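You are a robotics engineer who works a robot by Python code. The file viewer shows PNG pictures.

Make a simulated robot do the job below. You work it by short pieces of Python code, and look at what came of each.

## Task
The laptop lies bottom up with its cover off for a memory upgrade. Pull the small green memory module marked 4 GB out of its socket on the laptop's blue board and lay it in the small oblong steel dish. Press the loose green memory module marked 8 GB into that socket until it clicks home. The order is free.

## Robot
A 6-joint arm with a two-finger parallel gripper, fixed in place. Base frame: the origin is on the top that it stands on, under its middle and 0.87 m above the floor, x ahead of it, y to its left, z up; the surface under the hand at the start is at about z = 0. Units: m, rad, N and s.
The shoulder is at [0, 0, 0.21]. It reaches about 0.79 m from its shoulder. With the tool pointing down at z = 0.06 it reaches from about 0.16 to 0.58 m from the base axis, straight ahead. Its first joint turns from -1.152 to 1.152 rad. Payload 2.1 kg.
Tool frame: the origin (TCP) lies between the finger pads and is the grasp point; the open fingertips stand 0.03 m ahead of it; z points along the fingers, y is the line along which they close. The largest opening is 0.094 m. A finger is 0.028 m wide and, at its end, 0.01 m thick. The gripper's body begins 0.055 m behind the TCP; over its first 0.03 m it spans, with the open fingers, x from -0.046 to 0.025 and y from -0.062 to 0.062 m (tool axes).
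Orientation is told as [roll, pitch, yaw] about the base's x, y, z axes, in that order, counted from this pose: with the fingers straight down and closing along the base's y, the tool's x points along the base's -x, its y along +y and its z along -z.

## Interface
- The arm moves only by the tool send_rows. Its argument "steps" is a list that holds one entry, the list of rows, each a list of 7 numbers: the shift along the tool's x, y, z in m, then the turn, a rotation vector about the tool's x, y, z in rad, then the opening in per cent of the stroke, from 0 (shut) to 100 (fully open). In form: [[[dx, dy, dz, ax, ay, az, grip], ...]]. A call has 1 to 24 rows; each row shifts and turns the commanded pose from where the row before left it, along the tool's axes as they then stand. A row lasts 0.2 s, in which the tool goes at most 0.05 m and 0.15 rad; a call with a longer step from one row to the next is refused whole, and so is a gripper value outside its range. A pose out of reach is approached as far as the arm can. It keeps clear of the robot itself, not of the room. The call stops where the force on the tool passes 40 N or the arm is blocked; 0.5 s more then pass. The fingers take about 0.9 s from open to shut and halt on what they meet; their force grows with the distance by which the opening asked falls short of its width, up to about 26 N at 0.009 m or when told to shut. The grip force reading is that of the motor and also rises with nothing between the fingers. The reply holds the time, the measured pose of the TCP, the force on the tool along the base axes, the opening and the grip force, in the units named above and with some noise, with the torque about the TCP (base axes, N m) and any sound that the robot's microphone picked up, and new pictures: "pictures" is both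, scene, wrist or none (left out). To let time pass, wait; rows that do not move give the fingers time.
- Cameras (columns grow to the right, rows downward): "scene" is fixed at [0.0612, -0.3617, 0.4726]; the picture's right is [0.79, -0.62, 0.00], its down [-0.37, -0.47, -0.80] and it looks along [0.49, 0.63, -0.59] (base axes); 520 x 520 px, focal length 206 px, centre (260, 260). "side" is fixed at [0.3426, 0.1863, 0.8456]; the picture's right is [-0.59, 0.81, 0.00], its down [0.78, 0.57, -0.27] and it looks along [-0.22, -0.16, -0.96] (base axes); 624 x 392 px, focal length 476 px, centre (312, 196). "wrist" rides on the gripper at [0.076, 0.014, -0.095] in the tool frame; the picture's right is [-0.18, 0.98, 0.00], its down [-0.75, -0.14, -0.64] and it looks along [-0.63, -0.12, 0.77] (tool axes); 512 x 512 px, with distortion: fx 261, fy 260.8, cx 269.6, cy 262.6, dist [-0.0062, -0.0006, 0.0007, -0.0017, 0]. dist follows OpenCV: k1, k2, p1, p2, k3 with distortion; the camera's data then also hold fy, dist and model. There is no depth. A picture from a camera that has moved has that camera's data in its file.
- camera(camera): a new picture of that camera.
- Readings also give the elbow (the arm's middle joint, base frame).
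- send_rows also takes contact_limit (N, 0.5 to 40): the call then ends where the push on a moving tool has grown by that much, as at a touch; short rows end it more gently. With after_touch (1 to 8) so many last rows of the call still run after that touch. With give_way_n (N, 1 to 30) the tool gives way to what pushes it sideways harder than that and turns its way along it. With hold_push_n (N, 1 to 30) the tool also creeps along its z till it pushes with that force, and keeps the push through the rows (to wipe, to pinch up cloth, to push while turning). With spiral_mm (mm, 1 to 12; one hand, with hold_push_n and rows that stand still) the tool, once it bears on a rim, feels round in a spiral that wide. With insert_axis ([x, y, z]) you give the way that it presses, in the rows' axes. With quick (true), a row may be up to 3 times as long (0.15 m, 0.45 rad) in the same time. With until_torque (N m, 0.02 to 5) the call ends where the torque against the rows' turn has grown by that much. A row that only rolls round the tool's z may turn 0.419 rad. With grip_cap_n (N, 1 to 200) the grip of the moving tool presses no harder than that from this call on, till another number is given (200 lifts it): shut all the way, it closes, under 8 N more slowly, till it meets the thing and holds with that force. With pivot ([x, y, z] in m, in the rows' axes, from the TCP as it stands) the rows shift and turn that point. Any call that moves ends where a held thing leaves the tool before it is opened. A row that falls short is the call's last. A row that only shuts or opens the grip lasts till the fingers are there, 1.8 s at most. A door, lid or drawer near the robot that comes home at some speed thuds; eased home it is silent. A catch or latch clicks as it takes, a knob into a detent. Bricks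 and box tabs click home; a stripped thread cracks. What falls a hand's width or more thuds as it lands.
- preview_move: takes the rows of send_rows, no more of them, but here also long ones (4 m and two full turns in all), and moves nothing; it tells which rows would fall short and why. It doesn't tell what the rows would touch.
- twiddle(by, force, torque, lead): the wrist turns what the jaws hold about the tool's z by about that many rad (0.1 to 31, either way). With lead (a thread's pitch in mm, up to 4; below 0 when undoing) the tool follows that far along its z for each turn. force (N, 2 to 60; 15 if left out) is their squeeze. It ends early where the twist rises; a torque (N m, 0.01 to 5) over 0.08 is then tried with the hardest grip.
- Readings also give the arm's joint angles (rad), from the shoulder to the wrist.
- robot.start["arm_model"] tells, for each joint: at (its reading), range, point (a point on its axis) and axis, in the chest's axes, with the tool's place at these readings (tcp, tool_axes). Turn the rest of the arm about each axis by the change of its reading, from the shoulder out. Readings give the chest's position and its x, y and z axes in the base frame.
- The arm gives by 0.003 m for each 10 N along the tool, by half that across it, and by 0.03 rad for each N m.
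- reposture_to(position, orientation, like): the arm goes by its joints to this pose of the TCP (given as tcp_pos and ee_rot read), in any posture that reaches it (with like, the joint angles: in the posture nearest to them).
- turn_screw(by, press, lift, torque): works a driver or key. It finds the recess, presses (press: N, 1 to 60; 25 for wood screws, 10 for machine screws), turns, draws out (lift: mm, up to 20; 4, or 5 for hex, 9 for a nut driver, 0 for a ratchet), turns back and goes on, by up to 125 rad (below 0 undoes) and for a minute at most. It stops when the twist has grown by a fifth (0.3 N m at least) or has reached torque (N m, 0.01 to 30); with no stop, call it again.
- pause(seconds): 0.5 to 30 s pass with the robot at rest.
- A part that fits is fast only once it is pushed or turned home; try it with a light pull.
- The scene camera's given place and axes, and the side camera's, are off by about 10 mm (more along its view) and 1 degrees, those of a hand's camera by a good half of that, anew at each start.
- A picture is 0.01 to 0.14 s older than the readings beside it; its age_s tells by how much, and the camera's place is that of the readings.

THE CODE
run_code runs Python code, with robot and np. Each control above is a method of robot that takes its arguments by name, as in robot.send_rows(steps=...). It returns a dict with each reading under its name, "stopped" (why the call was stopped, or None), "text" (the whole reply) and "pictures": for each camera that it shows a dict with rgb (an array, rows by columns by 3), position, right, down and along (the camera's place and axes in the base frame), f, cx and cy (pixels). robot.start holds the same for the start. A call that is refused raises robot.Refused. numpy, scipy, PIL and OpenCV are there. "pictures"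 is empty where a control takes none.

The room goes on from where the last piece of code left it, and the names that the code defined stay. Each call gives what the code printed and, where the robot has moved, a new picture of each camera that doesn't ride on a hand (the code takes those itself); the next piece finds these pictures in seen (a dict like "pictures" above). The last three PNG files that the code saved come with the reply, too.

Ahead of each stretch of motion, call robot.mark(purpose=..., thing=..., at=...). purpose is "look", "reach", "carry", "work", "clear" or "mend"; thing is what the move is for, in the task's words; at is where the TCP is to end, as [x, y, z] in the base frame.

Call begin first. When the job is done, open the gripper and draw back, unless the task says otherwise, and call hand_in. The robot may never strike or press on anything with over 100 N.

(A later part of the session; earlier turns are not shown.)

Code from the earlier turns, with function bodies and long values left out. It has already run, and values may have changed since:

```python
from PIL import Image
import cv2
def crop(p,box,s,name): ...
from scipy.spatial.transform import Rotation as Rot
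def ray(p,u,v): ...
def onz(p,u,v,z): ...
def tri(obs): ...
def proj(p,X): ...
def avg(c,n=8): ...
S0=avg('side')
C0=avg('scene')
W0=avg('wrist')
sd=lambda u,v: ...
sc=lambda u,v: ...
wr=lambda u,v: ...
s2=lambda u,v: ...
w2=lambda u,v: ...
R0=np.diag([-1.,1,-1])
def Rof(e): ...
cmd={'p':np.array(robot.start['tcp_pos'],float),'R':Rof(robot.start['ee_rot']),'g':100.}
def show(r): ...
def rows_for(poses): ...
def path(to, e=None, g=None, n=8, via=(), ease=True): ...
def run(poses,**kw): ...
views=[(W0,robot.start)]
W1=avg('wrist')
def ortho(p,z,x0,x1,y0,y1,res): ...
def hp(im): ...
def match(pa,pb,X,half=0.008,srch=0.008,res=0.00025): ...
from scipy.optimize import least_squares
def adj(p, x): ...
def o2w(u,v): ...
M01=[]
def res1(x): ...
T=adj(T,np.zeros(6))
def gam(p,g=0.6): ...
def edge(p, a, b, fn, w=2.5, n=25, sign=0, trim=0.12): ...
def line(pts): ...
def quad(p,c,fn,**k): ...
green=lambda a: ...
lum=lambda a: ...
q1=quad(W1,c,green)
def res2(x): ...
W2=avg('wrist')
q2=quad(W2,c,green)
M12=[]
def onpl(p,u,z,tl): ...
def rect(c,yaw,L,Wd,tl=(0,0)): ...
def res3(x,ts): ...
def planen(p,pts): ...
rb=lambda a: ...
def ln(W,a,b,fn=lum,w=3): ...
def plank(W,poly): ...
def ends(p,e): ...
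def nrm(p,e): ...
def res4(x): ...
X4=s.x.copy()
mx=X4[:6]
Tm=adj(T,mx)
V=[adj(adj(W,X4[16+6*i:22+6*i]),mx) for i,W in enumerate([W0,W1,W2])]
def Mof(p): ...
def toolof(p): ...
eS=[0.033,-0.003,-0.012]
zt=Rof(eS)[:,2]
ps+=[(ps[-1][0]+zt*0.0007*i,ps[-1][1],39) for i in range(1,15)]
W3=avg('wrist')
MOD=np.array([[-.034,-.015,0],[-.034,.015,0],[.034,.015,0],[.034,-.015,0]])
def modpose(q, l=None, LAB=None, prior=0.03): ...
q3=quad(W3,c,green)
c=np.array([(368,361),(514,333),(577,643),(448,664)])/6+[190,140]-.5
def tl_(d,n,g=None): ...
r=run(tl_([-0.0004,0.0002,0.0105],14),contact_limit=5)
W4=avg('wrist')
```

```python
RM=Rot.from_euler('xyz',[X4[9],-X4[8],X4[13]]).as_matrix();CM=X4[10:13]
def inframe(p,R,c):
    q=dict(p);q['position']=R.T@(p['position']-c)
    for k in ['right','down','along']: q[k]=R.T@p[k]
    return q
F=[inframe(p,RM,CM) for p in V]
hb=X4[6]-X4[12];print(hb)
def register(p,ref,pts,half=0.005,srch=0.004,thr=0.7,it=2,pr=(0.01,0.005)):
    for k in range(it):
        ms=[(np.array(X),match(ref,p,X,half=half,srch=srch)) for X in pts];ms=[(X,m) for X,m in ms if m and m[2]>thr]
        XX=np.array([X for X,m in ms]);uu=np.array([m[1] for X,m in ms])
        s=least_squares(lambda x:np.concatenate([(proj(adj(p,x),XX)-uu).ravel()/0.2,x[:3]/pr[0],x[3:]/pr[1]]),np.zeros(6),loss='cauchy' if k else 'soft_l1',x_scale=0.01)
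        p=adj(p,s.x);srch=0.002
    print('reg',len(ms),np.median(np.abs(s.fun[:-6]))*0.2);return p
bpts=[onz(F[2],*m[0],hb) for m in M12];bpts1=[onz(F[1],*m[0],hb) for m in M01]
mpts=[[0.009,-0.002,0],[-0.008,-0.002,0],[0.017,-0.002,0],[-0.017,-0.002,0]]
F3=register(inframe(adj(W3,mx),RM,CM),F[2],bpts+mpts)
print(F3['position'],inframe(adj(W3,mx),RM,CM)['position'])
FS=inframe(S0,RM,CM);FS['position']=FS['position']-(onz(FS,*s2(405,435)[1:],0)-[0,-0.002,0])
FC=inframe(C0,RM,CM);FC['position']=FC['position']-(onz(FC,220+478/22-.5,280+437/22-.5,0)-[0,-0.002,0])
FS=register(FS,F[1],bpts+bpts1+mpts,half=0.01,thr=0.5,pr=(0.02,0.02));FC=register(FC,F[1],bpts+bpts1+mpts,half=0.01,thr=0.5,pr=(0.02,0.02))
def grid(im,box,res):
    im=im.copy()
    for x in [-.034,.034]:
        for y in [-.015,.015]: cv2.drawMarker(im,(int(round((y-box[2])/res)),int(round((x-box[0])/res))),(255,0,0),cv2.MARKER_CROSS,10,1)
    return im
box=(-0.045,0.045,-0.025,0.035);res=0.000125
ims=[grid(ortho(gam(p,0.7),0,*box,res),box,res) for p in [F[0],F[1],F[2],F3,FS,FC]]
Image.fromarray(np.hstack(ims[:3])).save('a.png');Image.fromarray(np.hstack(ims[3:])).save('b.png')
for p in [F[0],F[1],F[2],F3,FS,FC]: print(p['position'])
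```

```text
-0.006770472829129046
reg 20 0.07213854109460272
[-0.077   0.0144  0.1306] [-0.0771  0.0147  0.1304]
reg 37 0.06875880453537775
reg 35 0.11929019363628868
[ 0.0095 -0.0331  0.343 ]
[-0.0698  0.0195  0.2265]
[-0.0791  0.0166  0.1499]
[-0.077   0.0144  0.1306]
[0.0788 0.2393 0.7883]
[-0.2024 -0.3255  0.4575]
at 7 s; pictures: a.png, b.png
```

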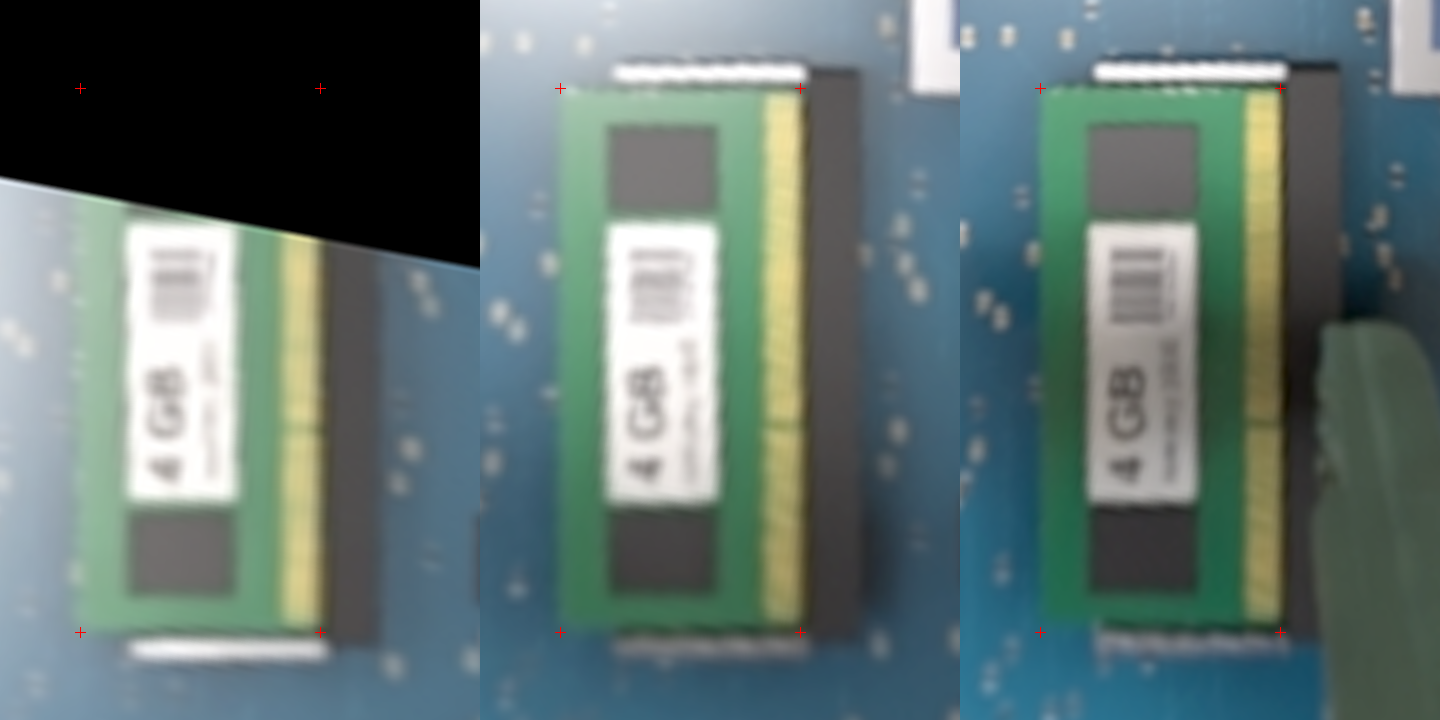

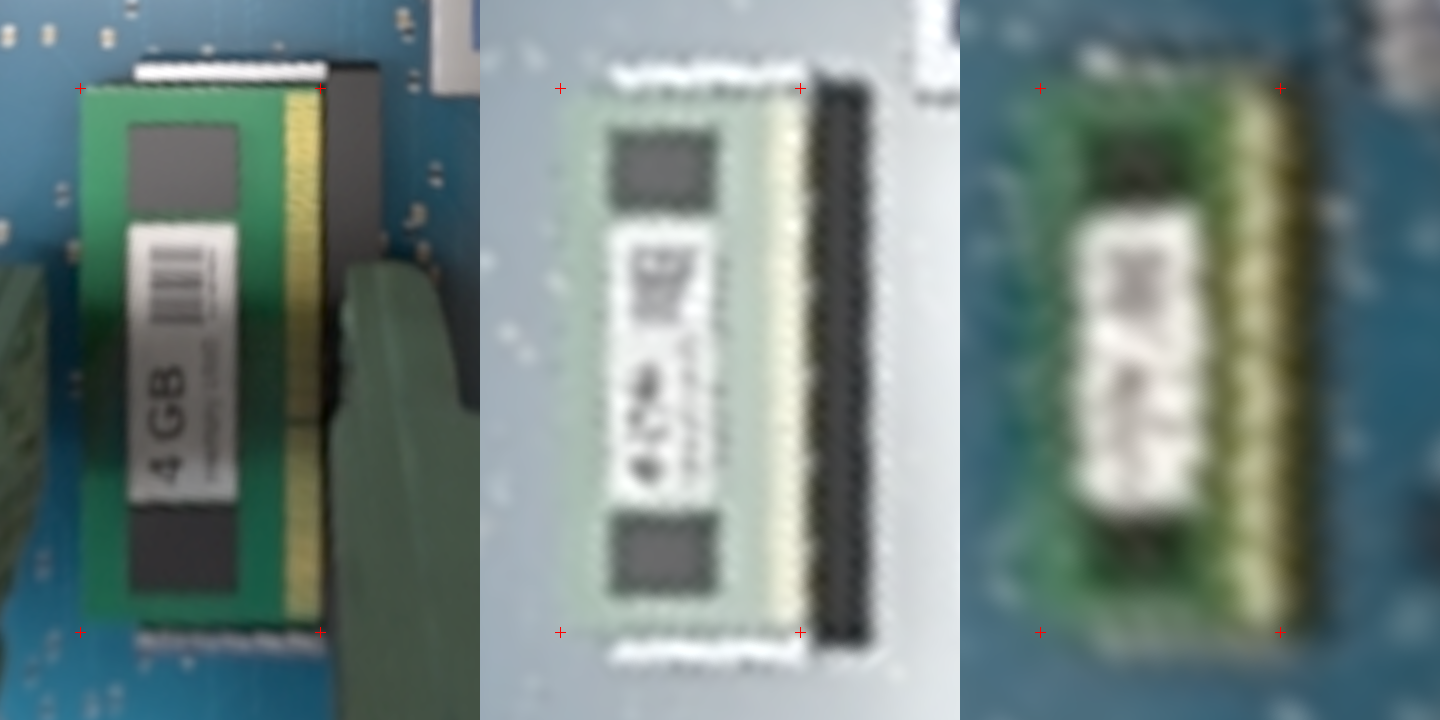

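```python
W4b=avg('wrist',24)
F4=register(inframe(adj(W4b,mx),RM,CM),F[2],bpts+mpts)
try:
    import matplotlib; matplotlib.use('Agg'); import matplotlib.pyplot as plt; HAVE=True
except Exception as e: HAVE=False
print(HAVE)
def prof(p,y0,y1):
    im=ortho(p,0,-0.042,0.042,y0,y1,0.00005).astype(float);return im.mean(1)
strips=[]
for y0,y1 in [(-0.0135,-0.010),(-0.006,0.003),(0.006,0.009),(0.0115,0.014),(0.017,0.021)]:
    for p in [F[0],F[1],F[2],F3,F4]:
        a=prof(p,y0,y1);a=255*(a/255)**0.7;strips.append(np.repeat(a[None],28,0))
    strips.append(np.full((6,len(a),3),255))
im=np.vstack(strips).astype(np.uint8)
L=im[:,40:340];Rr=im[:,1340:1640]
out=cv2.resize(np.hstack([L,np.zeros((len(L),5,3),np.uint8),Rr]),None,fx=2,fy=1)
for k in range(0,16): 
    out[:8,min(k*40,599)]=(255,0,0);out[:8,610+min(k*40,599)]=(255,0,0)
Image.fromarray(out).save('a.png')
crop(gam(W4b,0.6),(222,142,317,192),14,'b.png');crop(gam(W4b,0.5),(240,190,335,280),12,'c.png')
```

```text
reg 20 0.07016981444132853
False
at 7 s; pictures: a.png, b.png, c.png
```

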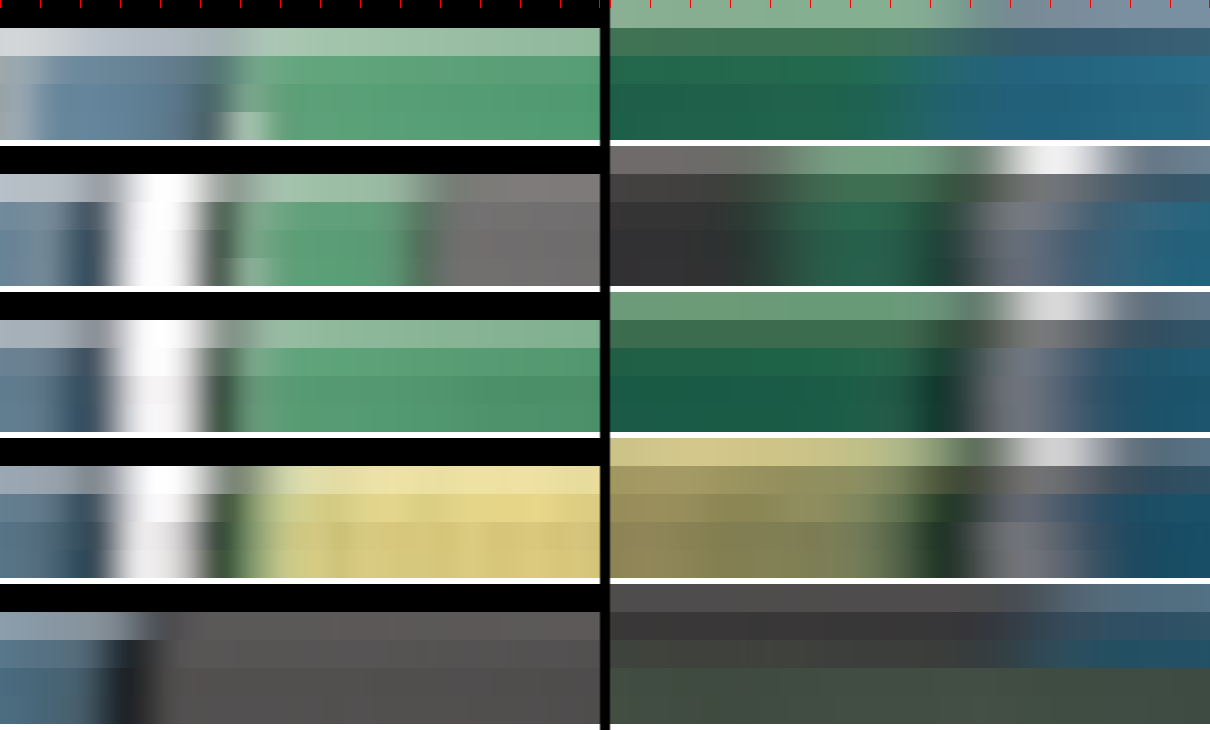

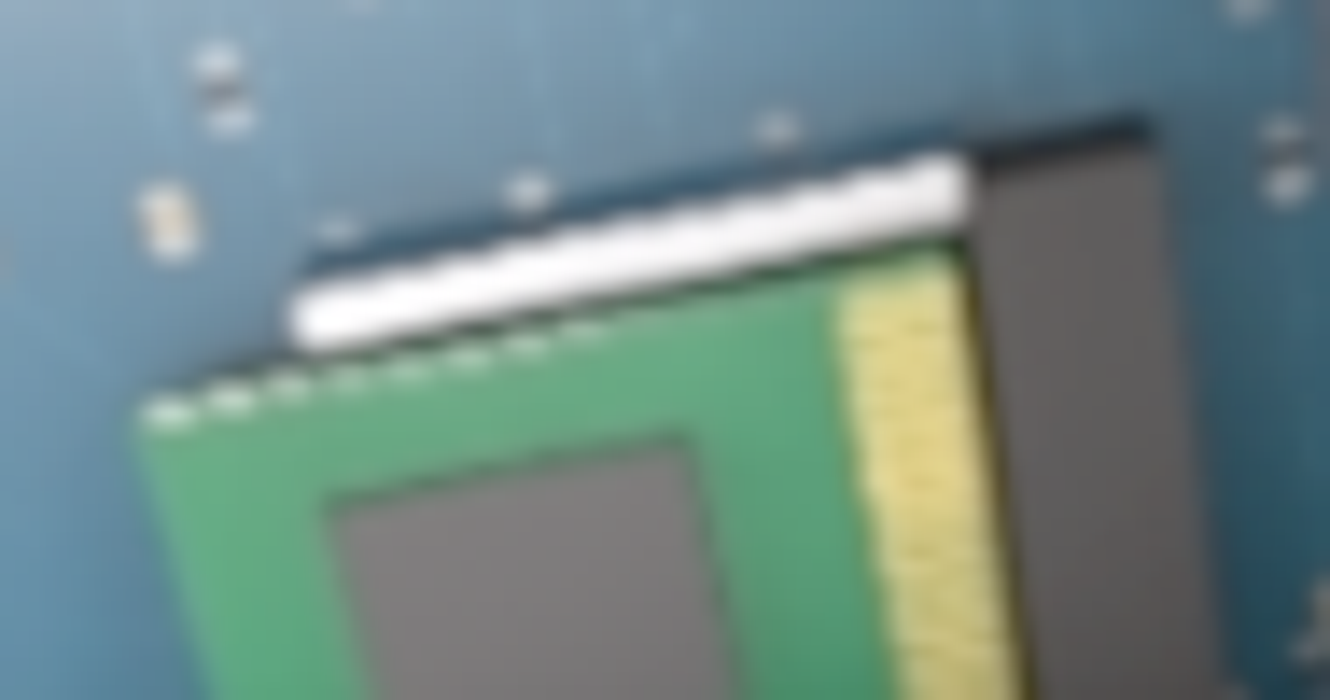

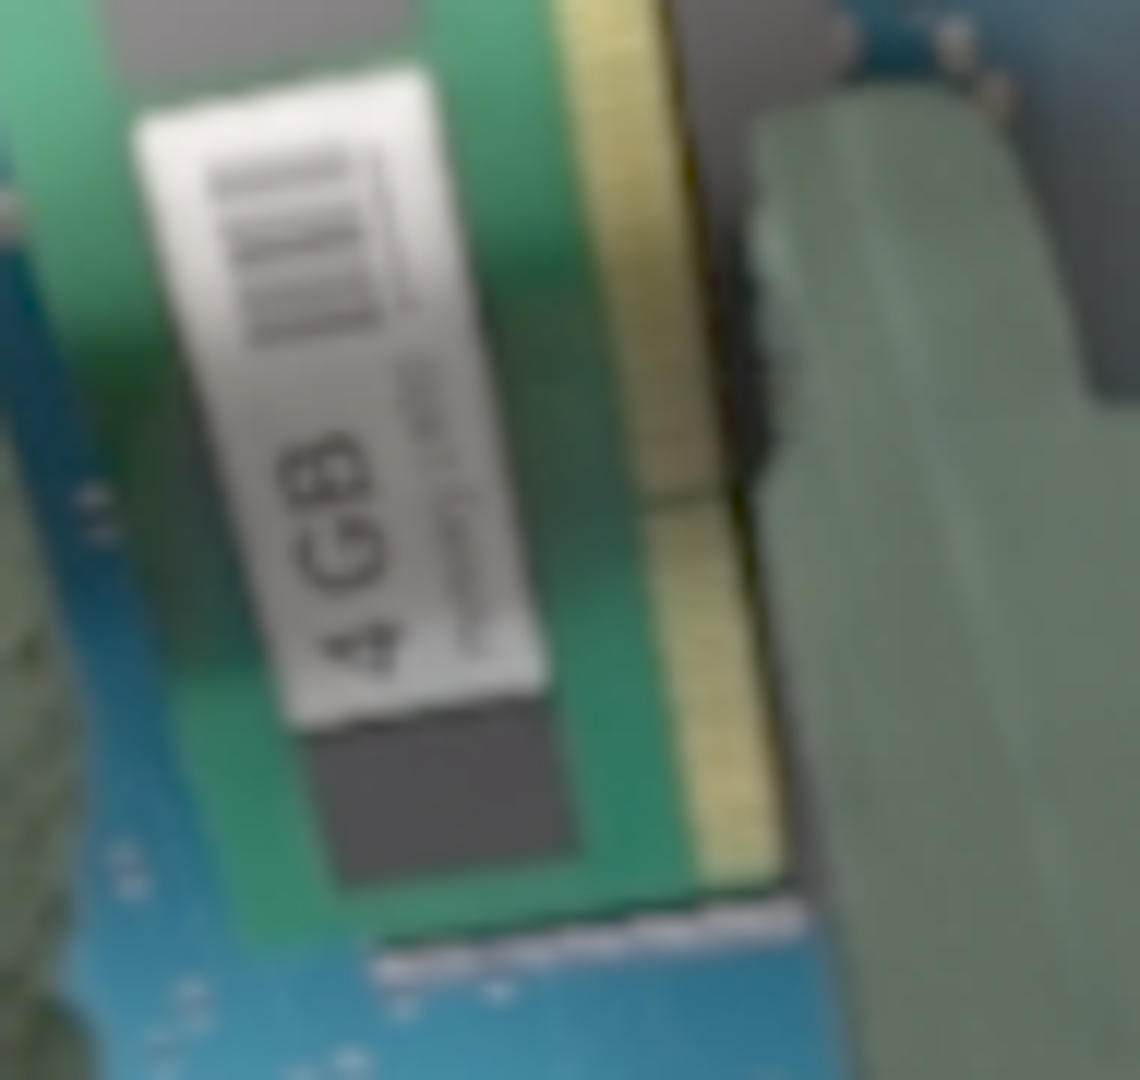

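```python
cu1=quad(W1,np.array([(326,145),(414,125),(441,228),(360,248)])/2-.5,rb,w=3)
cu2=quad(W2,np.array([(250,211),(373,181),(417,316),(309,339)])/2-.5,rb,w=3)
cus=np.array([(139,102),(189,42),(247,86),(200,145)])/4+[190,160]-.5
cus=quad(S0,cus,rb,w=2)
for i in range(4): print(tri([(F[1],*cu1[i]),(F[2],*cu2[i]),(FS,*cus[i])]),tri([(F[1],*cu1[i]),(F[2],*cu2[i])])[0])
print('hdd',tri([(F[1],602/2-.5,210/2-.5),(F[2],637/2-.5,294/2-.5),(FS,190+305/4-.5,160+234/4-.5)]))
print('boss',tri([(F[1],401/2-.5,356/2-.5),(F[2],367/2-.5,473/2-.5),(FS,190+78/4-.5,160+174/4-.5)]))
box=(-0.07,0.06,-0.07,0.04);res=0.0002
Image.fromarray(np.hstack([grid(ortho(gam(p,0.8),-0.003,*box,res),box,res) for p in [F[1],FS]])).save('a.png')
```

```text
(array([-0.0646, -0.1174, -0.1166]), [0.010996478946623976, 0.01081633930520236, 0.011883530963810725]) [-0.072  -0.0678 -0.0035]
(array([-0.0685, -0.0283,  0.0483]), [0.006543098756337025, 0.01317641217673309, 0.019660659626428916]) [-0.0708 -0.0387 -0.0236]
(array([-0.0548, -0.0102,  0.0739]), [0.008626037369168072, 0.004006382266389824, 0.004894238159798343]) [-0.0361 -0.0353 -0.0093]
(array([-0.0399, -0.047 ,  0.0169]), [0.012302569052714686, 0.009321408180239452, 0.021284673831260183]) [-0.0375 -0.0679 -0.0039]
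hdd (array([-0.033 ,  0.0291, -0.0031]), [0.000491888521552417, 0.0003840214012977303, 0.00013612508549152655])
boss (array([ 0.0053, -0.0647,  0.0052]), [0.0005368961139066243, 0.00043333285150492276, 0.0002431192685233692])
at 7 s; pictures: a.png
```

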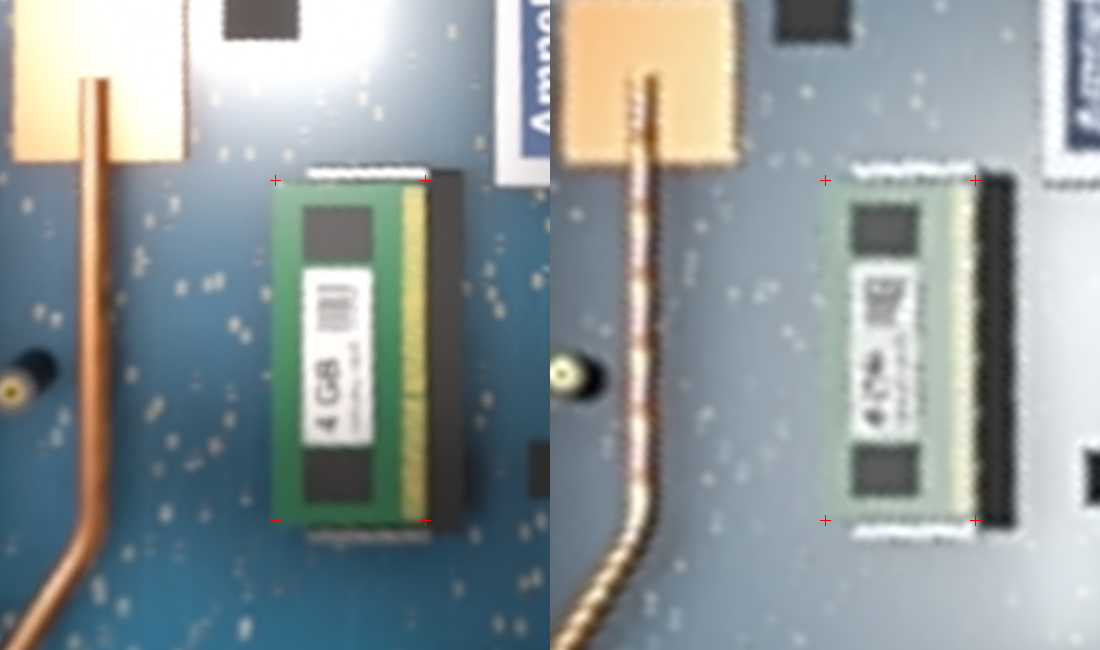

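```python
k=(F4['position'][2]+0.0011)/(0.03-Tm['position'][2]);print(k)
tipc=np.array([0,0,0.03]);Tm_old=dict(Tm)
Tm['position']=tipc+(Tm['position']-tipc)*k;print(Tm['position'])
mx=mx.copy();mx[3:]=Mof(T).T@(Tm['position']-T['position'])
def tipof(p):
    R=Mof(p)@Mof(Tm).T;return p['position']+R@(tipc-Tm['position']),Rot.from_matrix(R@R0.T).as_euler('xyz')
t4,e4=tipof(F4);print('tip in module frame',t4,e4)
cmd['p']=np.array([0.2754,-0.0251,0.0626]);cmd['R']=Rof([0.031,-0.001,-0.009])
RS=cmd['R']@Rof(e4).T; CS=cmd['p']+cmd['R']@tipc-RS@t4;print(CS,Rot.from_matrix(RS).as_euler('xyz'))
RS=Rot.from_euler('xyz',[0.033,-0.003,Rot.from_matrix(RS).as_euler('xyz')[2]]).as_matrix()
GR=Rot.from_euler('x',-0.05).as_matrix()@Rof([0,0,np.pi/2])
def eul(R): return Rot.from_matrix(R@R0.T).as_euler('xyz')
def tcp_for(tip,Rm,Cm,G=None):
    R=Rm@(GR if G is None else G);return Cm+Rm@np.array(tip)-R@tipc,eul(R)
p,e=tcp_for([0,-0.0228,0.013],RS,CS);print(p,e)
pp=path(p,n=14,via=[cmd['p']+[0,0,0.035],p+[0,0.006,0.008]],ease=False)
rr=path(p,e=e,g=81,n=13,ease=False)
ss=np.cumsum([0,0.03,0.09]+[0.145]*9+[0.1,0.046]);ss/=ss[-1]
rv=Rot.from_matrix(cmd['R'].T@Rof(e)).as_rotvec()
ps=[(a[0],cmd['R']@Rot.from_rotvec(rv*s_).as_matrix(),39+42*s_) for a,s_ in zip(pp,ss)]
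print(np.array([a[0] for a in ps])[:,2])
print(robot.preview_move(steps=[rows_for(ps)])['text'])
robot.mark(purpose='reach',thing='4 GB memory module',at=tcp_for([0,-0.0228,-0.004],RS,CS)[0].tolist())
r=run(ps)
W5=avg('wrist',12);views.append((W5,r))
crop(W5,(0,0,512,512),2,'a.png')
crop(gam(W5,0.7),(180,170,360,290),7,'b.png')
```

```text
1.043460928427732
[ 0.0811  0.0148 -0.1017]
tip in module frame [ 0.0028 -0.0008 -0.0018] [-0.0061  0.0101  0.0034]
[ 0.2726 -0.0234  0.0344] [ 0.0371 -0.011  -0.0128]
[ 0.2722 -0.0461  0.0767] [-0.003  0.017  1.558]
[0.0694 0.0748 0.079  0.0821 0.0842 0.0853 0.0858 0.0855 0.0847 0.0835
 0.082  0.0802 0.0784 0.0767]
every row is in reach
{'t': 10.1, 'tcp_pos': [0.2722, -0.0457, 0.0769], 'ee_rot': [-0.001, 0.014, 1.564], 'force': [0.4, 0.4, 0.2], 'wrist_torque': [0.0, 0.01, -0.02], 'grip_width': 0.0751, 'grasp_force': 0.0, 'stopped': None}
   joint angles: [0.159, 0.038, 0.0, 2.414, -0.014, 1.567, -1.721]
   joints allow a turn about the tool's z of: [4.712, -1.222]
at 10 s; pictures: scene, side, a.png, b.png
```

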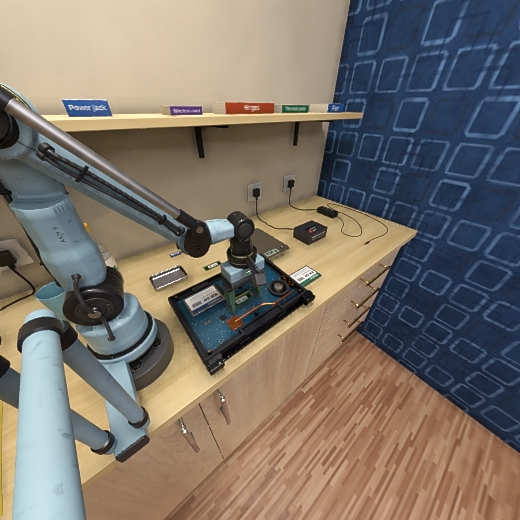

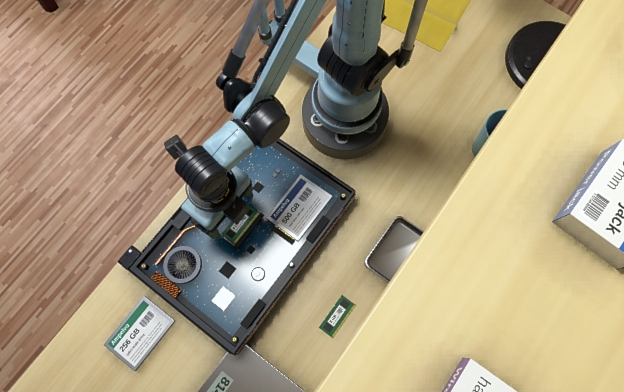

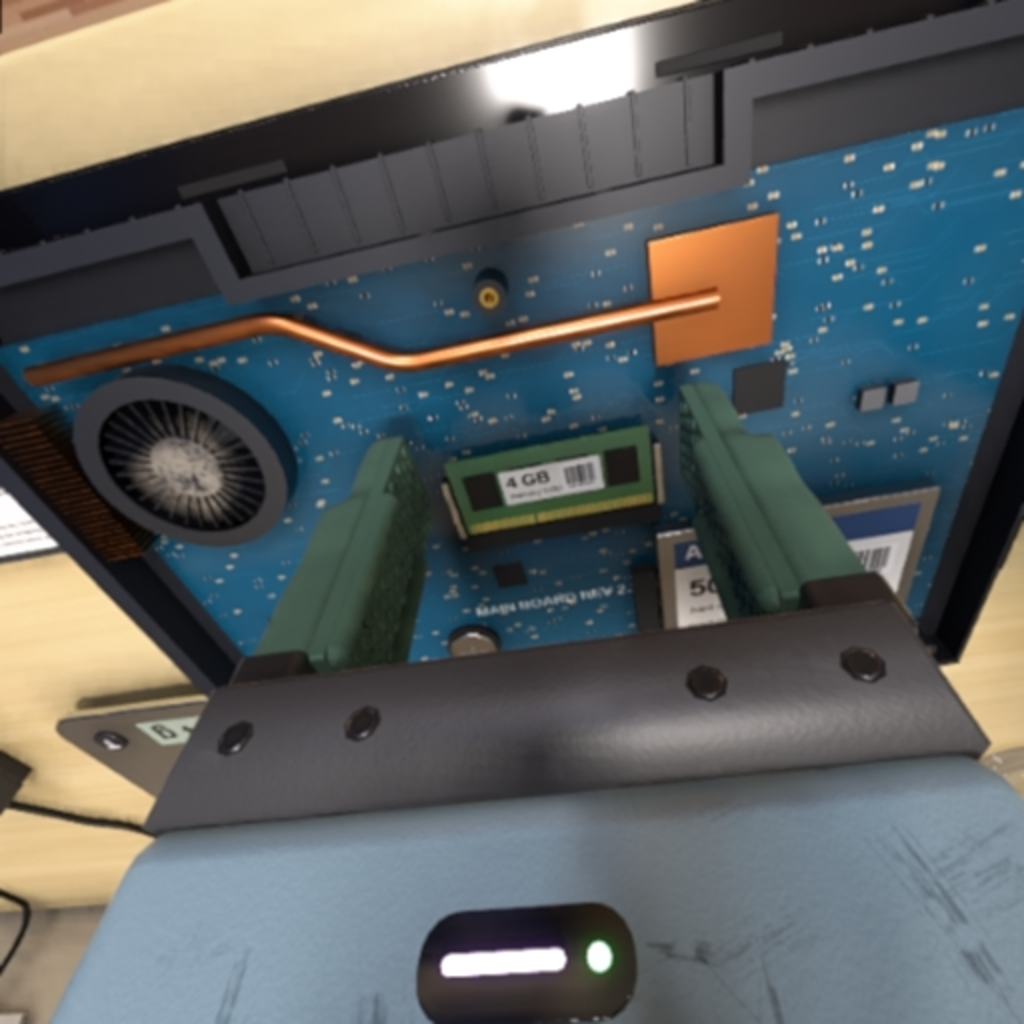

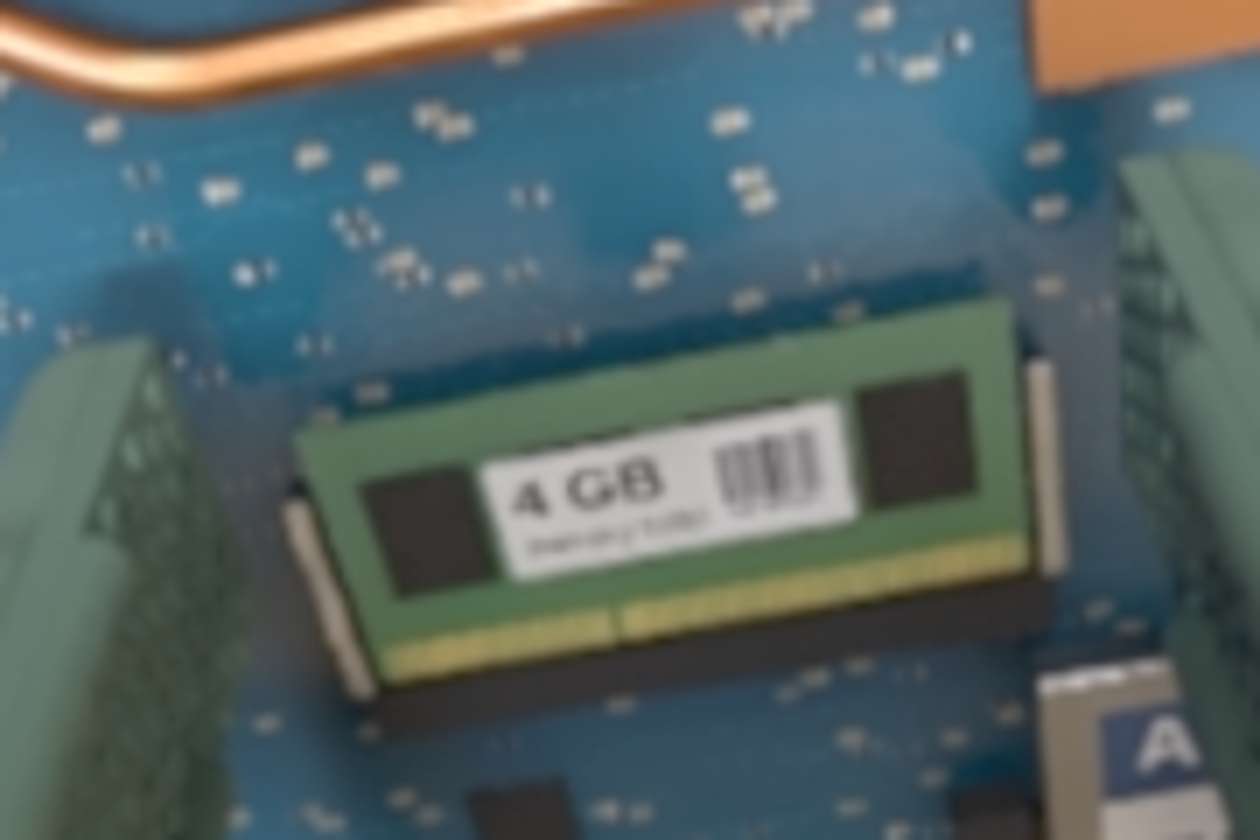

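```python
def camof(p,R):
    q=dict(Tm);q['position']=p+R@Tm['position']
    for k in ['right','down','along']: q[k]=R@Tm[k]
    return q
def cur(W):
    q=camof(cmd['p'],cmd['R']);q['rgb']=W['rgb'];return q
def o3(u,v): return [-0.07+v*0.0002,-0.07+u*0.0002,hb]
near=[o3(*a) for a in [(235,152),(195,287),(240,330),(140,265),(140,210),(150,415),(210,455),(240,445),(215,515),(190,565),(250,580),(300,590),(60,210),(480,260),(480,300)]]
F5=inframe(cur(W5),RS,CS)
F5['position']=F5['position']-(onz(F5,180+672/7-.5,170+491/7-.5,0)-[0.0003,-0.002,0])
F5=register(F5,F[1],near+[b for b in bpts+bpts1 if 10<proj(F5,b)[0][1]<310 and 10<proj(F5,b)[0][0]<500])
print(tipof(F5),tipof(inframe(cur(W5),RS,CS)),tipof(inframe(adj(W5,mx),RS,CS)))
print(tipof(F4),tipof(inframe(adj(W4,mx),RS,CS)))
for o in np.array([(155,337),(250,575),(1117,160),(1122,470)])/7+[180,170]-.5: print(onz(Tm,*o,0.03))
box=(-0.045,0.045,-0.025,0.035);res=0.000125
Image.fromarray(np.hstack([grid(ortho(gam(p,0.7),0,*box,res),box,res) for p in [F4,F5]])).save('a.png')
crop(gam(W5,0.6),(290,195,345,265),14,'b.png');crop(gam(W5,0.6),(210,215,265,285),14,'c.png')
```

```text
reg 38 0.09708111387777763
(array([-0.0008, -0.0209,  0.0143]), array([0.0328, 0.05  , 1.5719])) (array([ 0.    , -0.0228,  0.013 ]), array([0.    , 0.05  , 1.5708])) (array([ 0.0019, -0.0226,  0.015 ]), array([0.0001, 0.048 , 1.5739]))
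(array([ 0.0028, -0.0008, -0.0018]), array([-0.0061,  0.0101,  0.0034])) (array([ 0.0032, -0.0004, -0.0017]), array([-0.0023,  0.0023,  0.0041]))
[ 0.0138 -0.0386  0.03  ]
[-0.0113 -0.0391  0.03  ]
[0.0138 0.0394 0.03  ]
[-0.0154  0.0389  0.03  ]
at 10 s; pictures: a.png, b.png, c.png
```

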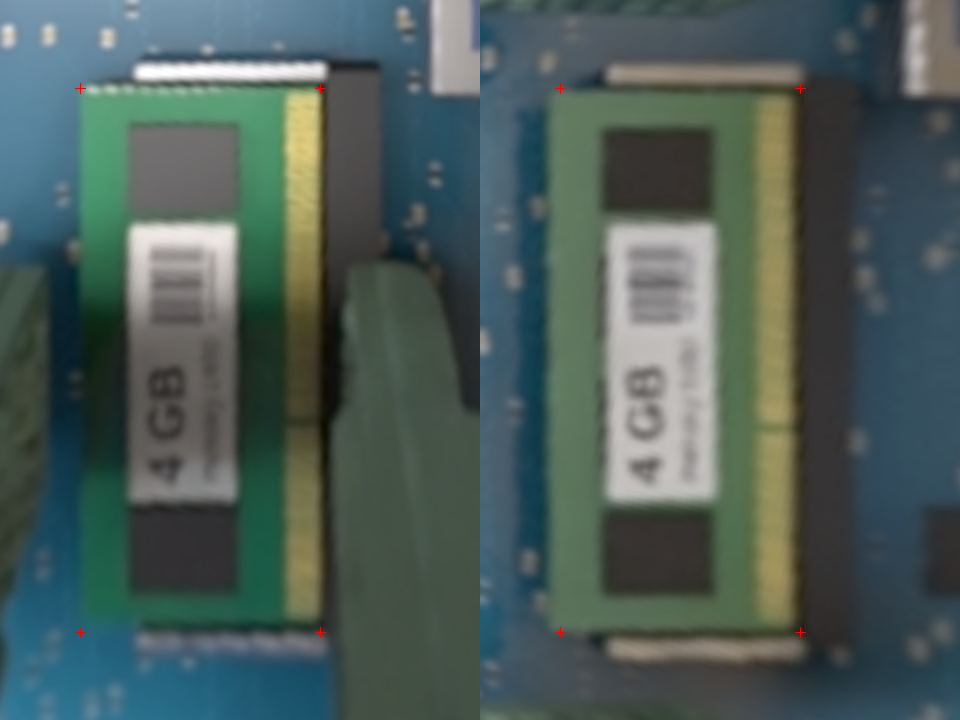

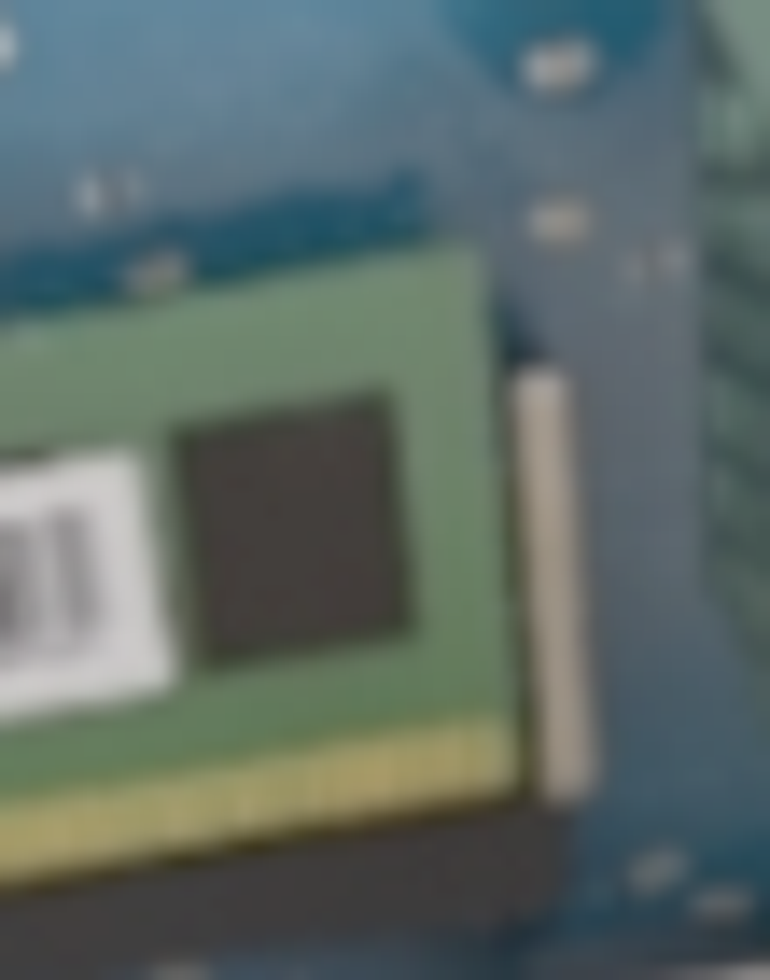

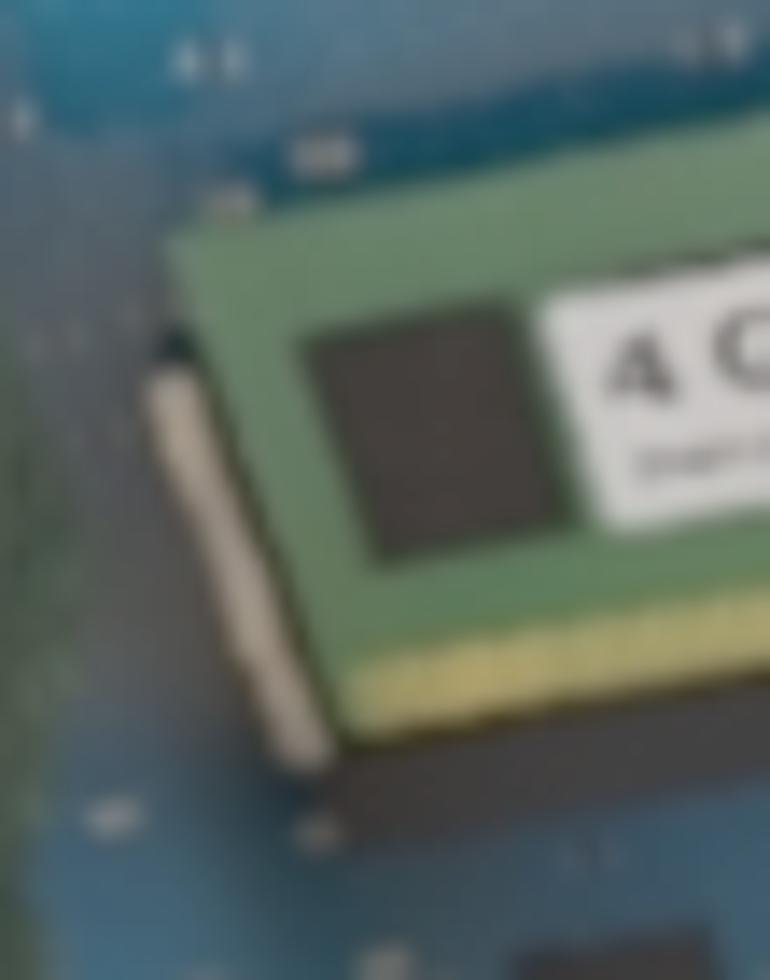

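```python
from scipy.ndimage import maximum_filter,binary_erosion,binary_closing
from scipy.sparse import lil_matrix
BOX=(-0.14,0.15,-0.09,0.11);RES=0.00025
def boardmask(p,o):
    b=cv2.medianBlur(o,21).astype(float);m=((b[...,2]>b[...,0]*1.15+4)&(b[...,2]>b[...,1]*1.08)&(b[...,1]>b[...,0]*1.06))
    if 'dist' in p:
        mk=np.zeros((512,512,3),np.uint8);cv2.fillPoly(mk,[np.array([(0,0),(511,0),(511,285),(0,352)])],(255,255,255))
        q=dict(p);q['rgb']=mk;m&=ortho(q,hb,*BOX,RES)[...,0]>250
    return m
def prep(p):
    o=ortho(p,hb,*BOX,RES);g=o[...,0].astype(np.float32)
    return cv2.GaussianBlur(g,(0,0),2)-cv2.GaussianBlur(g,(0,0),7),boardmask(p,o),o
def pm(a,b,i,j,h,sr):
    if min(i,j)<h+sr or i>=a.shape[0]-h-sr or j>=a.shape[1]-h-sr: return None
    c=cv2.matchTemplate(b[i-h-sr:i+h+sr+1,j-h-sr:j+h+sr+1],a[i-h:i+h+1,j-h:j+h+1],cv2.TM_CCOEFF_NORMED);k,l=np.unravel_index(c.argmax(),c.shape)
    if not(0<k<2*sr and 0<l<2*sr): return None
    return k-sr+.5*(c[k-1,l]-c[k+1,l])/(c[k-1,l]-2*c[k,l]+c[k+1,l]),l-sr+.5*(c[k,l-1]-c[k,l+1])/(c[k,l-1]-2*c[k,l]+c[k,l+1]),c[k,l]
CAM=[F[0],F[1],F[2],F4,F5,FS,FC]
for it in range(2):
    PR=[prep(p) for p in CAM];ER=[cv2.erode(m.astype(np.uint8),np.ones((37,37),np.uint8))>0 for g,m,o in PR]
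    pts=[];obs=[];taken=np.zeros(ER[0].shape,np.uint8)
    for ref in [4,2,1,0]:
        g=PR[ref][0];I,J=np.nonzero((g==maximum_filter(g,25))&(g>14)&ER[ref])
        for i,j in zip(I,J):
            if taken[i,j]: continue
            X=np.array([BOX[0]+i*RES,BOX[2]+j*RES,hb]);ob=[(ref,proj(CAM[ref],X)[0])]
            for c in range(len(CAM)):
                if c==ref or not ER[c][i,j]: continue
                m=pm(g,PR[c][0],i,j,14,8)
                if m and m[2]>(0.85 if c<5 else 0.7): ob.append((c,proj(CAM[c],X+[m[0]*RES,m[1]*RES,0])[0]))
            if len(ob)>1:
                obs+=[(len(pts),c,*u) for c,u in ob];pts.append(X);cv2.circle(taken,(int(j),int(i)),12,1,-1)
    obs=np.array(obs);pts=np.array(pts);pi=obs[:,0].astype(int);ci=obs[:,1].astype(int);print(len(pts),np.bincount(ci))
    sg=np.array([.12]*5+[.2,.2]);nc=len(CAM)
    def rba(x):
        X=pts.copy();d=x[6*nc:].reshape(-1,2);X[:,:2]+=d;o=np.zeros((len(obs),2))
        for c in range(nc): k=ci==c;o[k]=(proj(adj(CAM[c],x[6*c:6*c+6]),X[pi[k]])-obs[k,2:])/sg[c]
        w=np.exp(-(pts[:,:2]**2).sum(1)/0.06**2);w/=w.sum()
        return np.concatenate([o.ravel(),w@d*1e5,[w@(d*pts[:,:2]).sum(1)*1e7,w@(d[:,0]*pts[:,1]-d[:,1]*pts[:,0])*1e7]])
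    s=least_squares(rba,np.zeros(6*nc+2*len(pts)),loss='soft_l1',x_scale=0.001,max_nfev=25);print(np.median(np.abs(s.fun)))
    CAM=[adj(CAM[c],s.x[6*c:6*c+6]) for c in range(nc)];pts[:,:2]+=s.x[6*nc:].reshape(-1,2)
    for p in CAM[:5]: print(tipof(p))
    print(np.sqrt(np.diag(np.linalg.inv(s.jac.T@s.jac)))[:6*nc].reshape(-1,6)[:,:3])
for p,W in zip(CAM,[W0,W1,W2,W4,W5,S0,C0]):
    q=adj(W,mx if 'dist' in W else np.zeros(6));R=Mof(q)@Mof(p).T;print(Rot.from_matrix(R).as_euler('xyz'),q['position']-R@p['position'])
```

```text
161 [68 93 87 63 86 64 68]
0.3629181573732865
(array([ 0.0911, -0.0517,  0.211 ]), array([-0.0326,  0.0123,  0.0104]))
(array([0.0107, 0.0014, 0.0951]), array([-0.0335,  0.0154,  0.0111]))
(array([ 0.0008, -0.0025,  0.0186]), array([-0.0349,  0.0137,  0.0023]))
(array([ 0.0026, -0.0009, -0.0015]), array([-0.0048,  0.0148,  0.003 ]))
(array([-0.0007, -0.0208,  0.0141]), array([0.0352, 0.0472, 1.5727]))
[[0.0029 0.0028 0.0022]
 [0.0011 0.0015 0.0008]
 [0.0007 0.001  0.0005]
 [0.0007 0.001  0.0004]
 [0.0007 0.001  0.0004]
 [0.0065 0.0051 0.0017]
 [0.0041 0.0035 0.0028]]
161 [67 91 88 61 88 64 69]
0.35739493904773195
(array([ 0.0912, -0.0518,  0.2109]), array([-0.0318,  0.0128,  0.0104]))
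(array([0.0107, 0.0014, 0.0951]), array([-0.0338,  0.0155,  0.0111]))
(array([ 0.0008, -0.0025,  0.0186]), array([-0.0351,  0.0137,  0.0022]))
(array([ 0.0026, -0.0009, -0.0015]), array([-0.0047,  0.0148,  0.003 ]))
(array([-0.0007, -0.0208,  0.0141]), array([0.0354, 0.0469, 1.5728]))
[[0.0029 0.0028 0.0021]
 [0.0011 0.0015 0.0008]
 [0.0007 0.001  0.0005]
 [0.0007 0.0009 0.0004]
 [0.0007 0.0009 0.0004]
 [0.0066 0.0051 0.0017]
 [0.0038 0.0034 0.0027]]
[ 0.0328 -0.0129 -0.012 ] [ 0.2719 -0.0235  0.0346]
[ 0.0339 -0.0151 -0.0116] [ 0.2731 -0.0241  0.0347]
[ 0.0363 -0.0128 -0.0122] [ 0.274  -0.0233  0.0325]
[ 0.0355 -0.0155 -0.0121] [ 0.2732 -0.023   0.0342]
[ 0.0319 -0.0383 -0.0111] [ 0.2756 -0.0253  0.0353]
[ 0.0454 -0.0207 -0.0089] [ 0.2735 -0.0166  0.0458]
[ 0.0533 -0.0241  0.0118] [ 0.2674 -0.0093  0.0375]
at 10 s; pictures: none, as the robot has not moved
```

```python
# turn the mount estimate about the fingertip centre (hand-eye result)
dR=R0.T@Rot.from_euler('xyz',[0.008,-0.012,0]).as_matrix()@R0
Tm=dict(Tm);Tm['position']=tipc+dR@(Tm['position']-tipc)
for k in ['right','down','along']: Tm[k]=dR@Tm[k]
mx=np.concatenate([Rot.from_matrix(Mof(T).T@Mof(Tm)).as_rotvec(),Mof(T).T@(Tm['position']-T['position'])]);print(mx)
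for p,W in zip(CAM[:5],[W0,W1,W2,W4,W5]):
    q=adj(W,mx);R=Mof(q)@Mof(p).T;print(Rot.from_matrix(R).as_euler('xyz'),q['position']-R@p['position'],tipof(p))
MAP=pts.copy();PR=[prep(p) for p in CAM[:5]];ER=[cv2.erode(m.astype(np.uint8),np.ones((37,37),np.uint8))>0 for g,m,o in PR]
def locate(W,guess=None):
    p=inframe(adj(W,mx),RS,CS) if guess is None else guess
    for sr,h in [(20,22),(6,14)]:
        g,m,o=prep(p);er=cv2.erode(m.astype(np.uint8),np.ones((33,33),np.uint8))>0;XX=[];uu=[]
        for X in MAP:
            i,j=int(round((X[0]-BOX[0])/RES)),int(round((X[1]-BOX[2])/RES))
            refs=[c for c in [4,2,3,1,0] if ER[c][i,j]]
            if not er[i,j] or not refs: continue
            k=pm(PR[refs[0]][0],g,i,j,h,sr)
            if k and k[2]>0.8:
                Y=np.array([BOX[0]+i*RES,BOX[2]+j*RES,hb]);XX.append(Y);uu.append(proj(p,Y+[k[0]*RES,k[1]*RES,0])[0])
        XX=np.array(XX);uu=np.array(uu)
        s=least_squares(lambda x:(proj(adj(p,x),XX)-uu).ravel()/0.15,np.zeros(6),loss='soft_l1',x_scale=0.01);p=adj(p,s.x)
    print('located',len(XX),round(np.median(np.abs(s.fun))*0.15,3),'tip',*tipof(p));return p
def sync(p):
    # socket frame in the frame of the commanded pose, from a located picture
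    global RS,CS
    t,e=tipof(p);RS=cmd['R']@Rof(e).T;CS=cmd['p']+cmd['R']@tipc-RS@t;print('socket',CS,Rot.from_matrix(RS).as_euler('xyz'))
sync(CAM[4]);F5=locate(W5)
p,e=tcp_for([0.0002,-0.0232,0.0025],RS,CS);print(p,e)
r=run(path(p,e=e,g=78,n=4))
W6=avg('wrist');F6=locate(W6)
crop(gam(W6,0.7),(180,170,360,290),7,'b.png')
```

```text
[-0.0101 -0.0021  0.0193 -0.0014 -0.0013 -0.0086]
[ 0.0409 -0.0248 -0.0121] [ 0.2745 -0.0218  0.0341] (array([ 0.0912, -0.0518,  0.2109]), array([-0.0398,  0.0247,  0.0099]))
[ 0.0421 -0.027  -0.0117] [ 0.2743 -0.0233  0.0346] (array([0.0107, 0.0014, 0.0951]), array([-0.0418,  0.0275,  0.0106]))
[ 0.0444 -0.0247 -0.0123] [ 0.2743 -0.0232  0.0325] (array([ 0.0008, -0.0025,  0.0186]), array([-0.0431,  0.0257,  0.0017]))
[ 0.0435 -0.0274 -0.0126] [ 0.2731 -0.023   0.0341] (array([ 0.0026, -0.0009, -0.0015]), array([-0.0127,  0.0268,  0.0028]))
[ 0.0439 -0.0303 -0.0115] [ 0.2755 -0.0251  0.0356] (array([-0.0007, -0.0208,  0.0141]), array([0.0274, 0.0589, 1.5731]))
socket [ 0.2737 -0.0252  0.0335] [ 0.042  -0.0303 -0.0146]
located 90 0.003 tip [-0.0007 -0.0208  0.0141] [0.0274 0.0588 1.5731]
[ 0.2726 -0.0483  0.065 ] [-0.0303  0.008   1.556 ]
{'t': 11.4, 'tcp_pos': [0.2732, -0.0478, 0.0645], 'ee_rot': [-0.028, 0.004, 1.559], 'force': [-0.4, -0.7, -0.9], 'wrist_torque': [0.01, 0.0, 0.01], 'grip_width': 0.0723, 'grasp_force': 0.0, 'stopped': None}
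   joint angles: [0.176, 0.084, 0.0, 2.489, -0.002, 1.543, -1.735]
   joints allow a turn about the tool's z of: [4.712, -1.222]
located 78 0.046 tip [ 0.0009 -0.0235  0.0016] [0.0016 0.0508 1.5696]
at 11 s; pictures: scene, side, b.png
```

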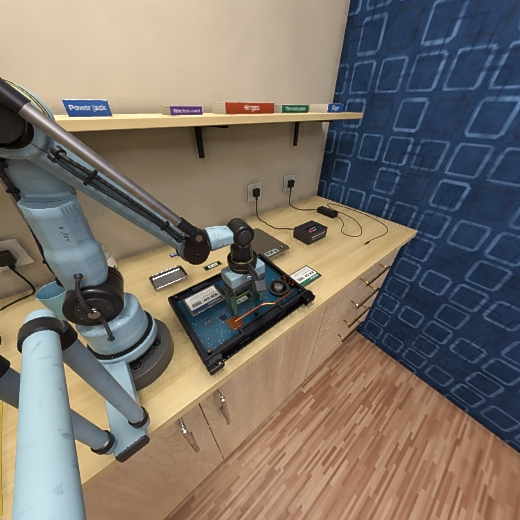

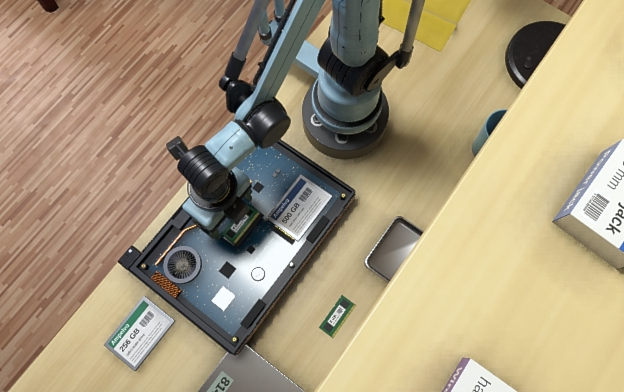

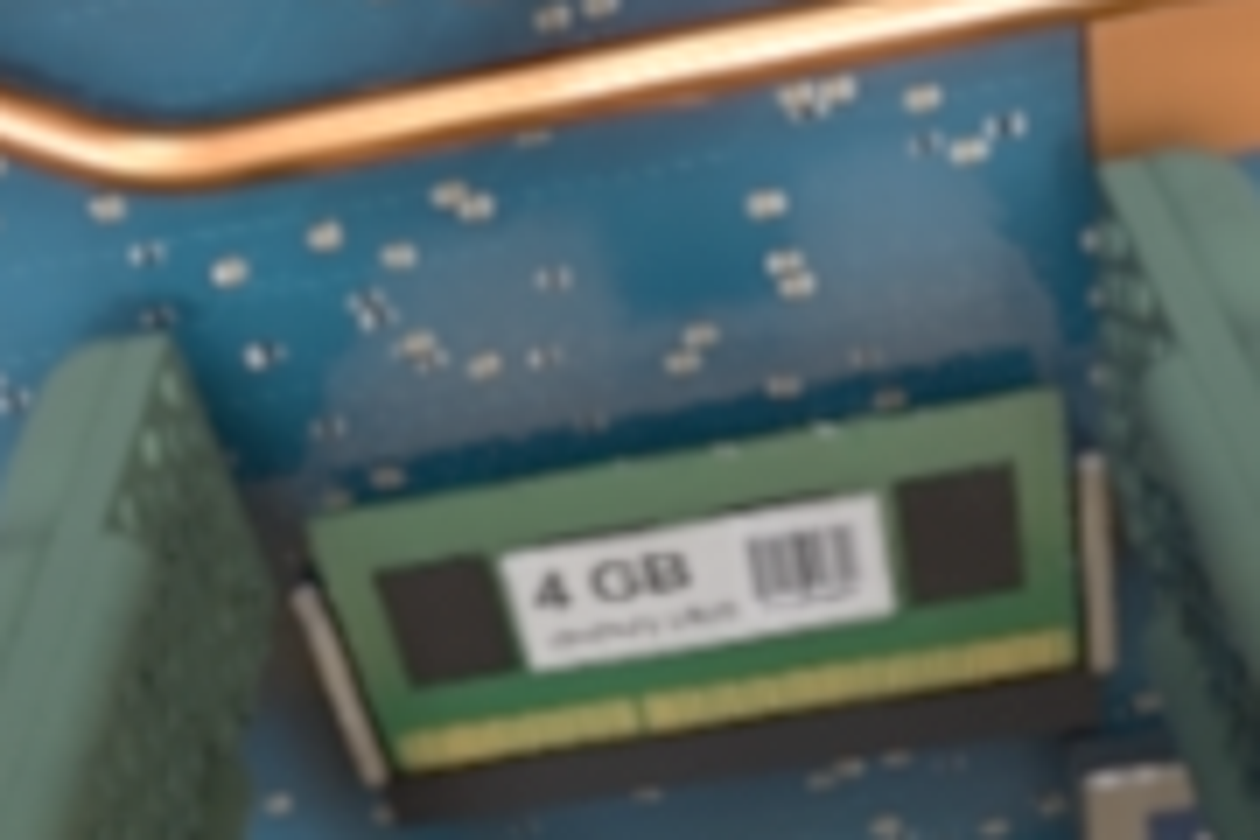

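```python
sync(F6)
p,e=tcp_for([0.0002,-0.0231,-0.0046],RS,CS)
r=run(path(p,e=e,n=7,ease=False),contact_limit=4)
W7=avg('wrist');F7=locate(W7)
crop(gam(W7,0.7),(180,170,360,290),7,'b.png')
```

```text
socket [ 0.273  -0.025   0.0344] [ 0.0427 -0.0319 -0.0134]
{'t': 13.1, 'tcp_pos': [0.2737, -0.0475, 0.059], 'ee_rot': [-0.028, 0.004, 1.557], 'force': [0.0, -0.2, 0.9], 'wrist_torque': [0.01, 0.0, 0.02], 'grip_width': 0.0723, 'grasp_force': 0.1, 'stopped': None}
   joint angles: [0.175, 0.11, 0.0, 2.527, -0.002, 1.543, -1.731]
   joints allow a turn about the tool's z of: [4.712, -1.222]
located 73 0.069 tip [-0.0004 -0.0231 -0.0046] [0.0016 0.051  1.5692]
at 13 s; pictures: scene, side, b.png
```

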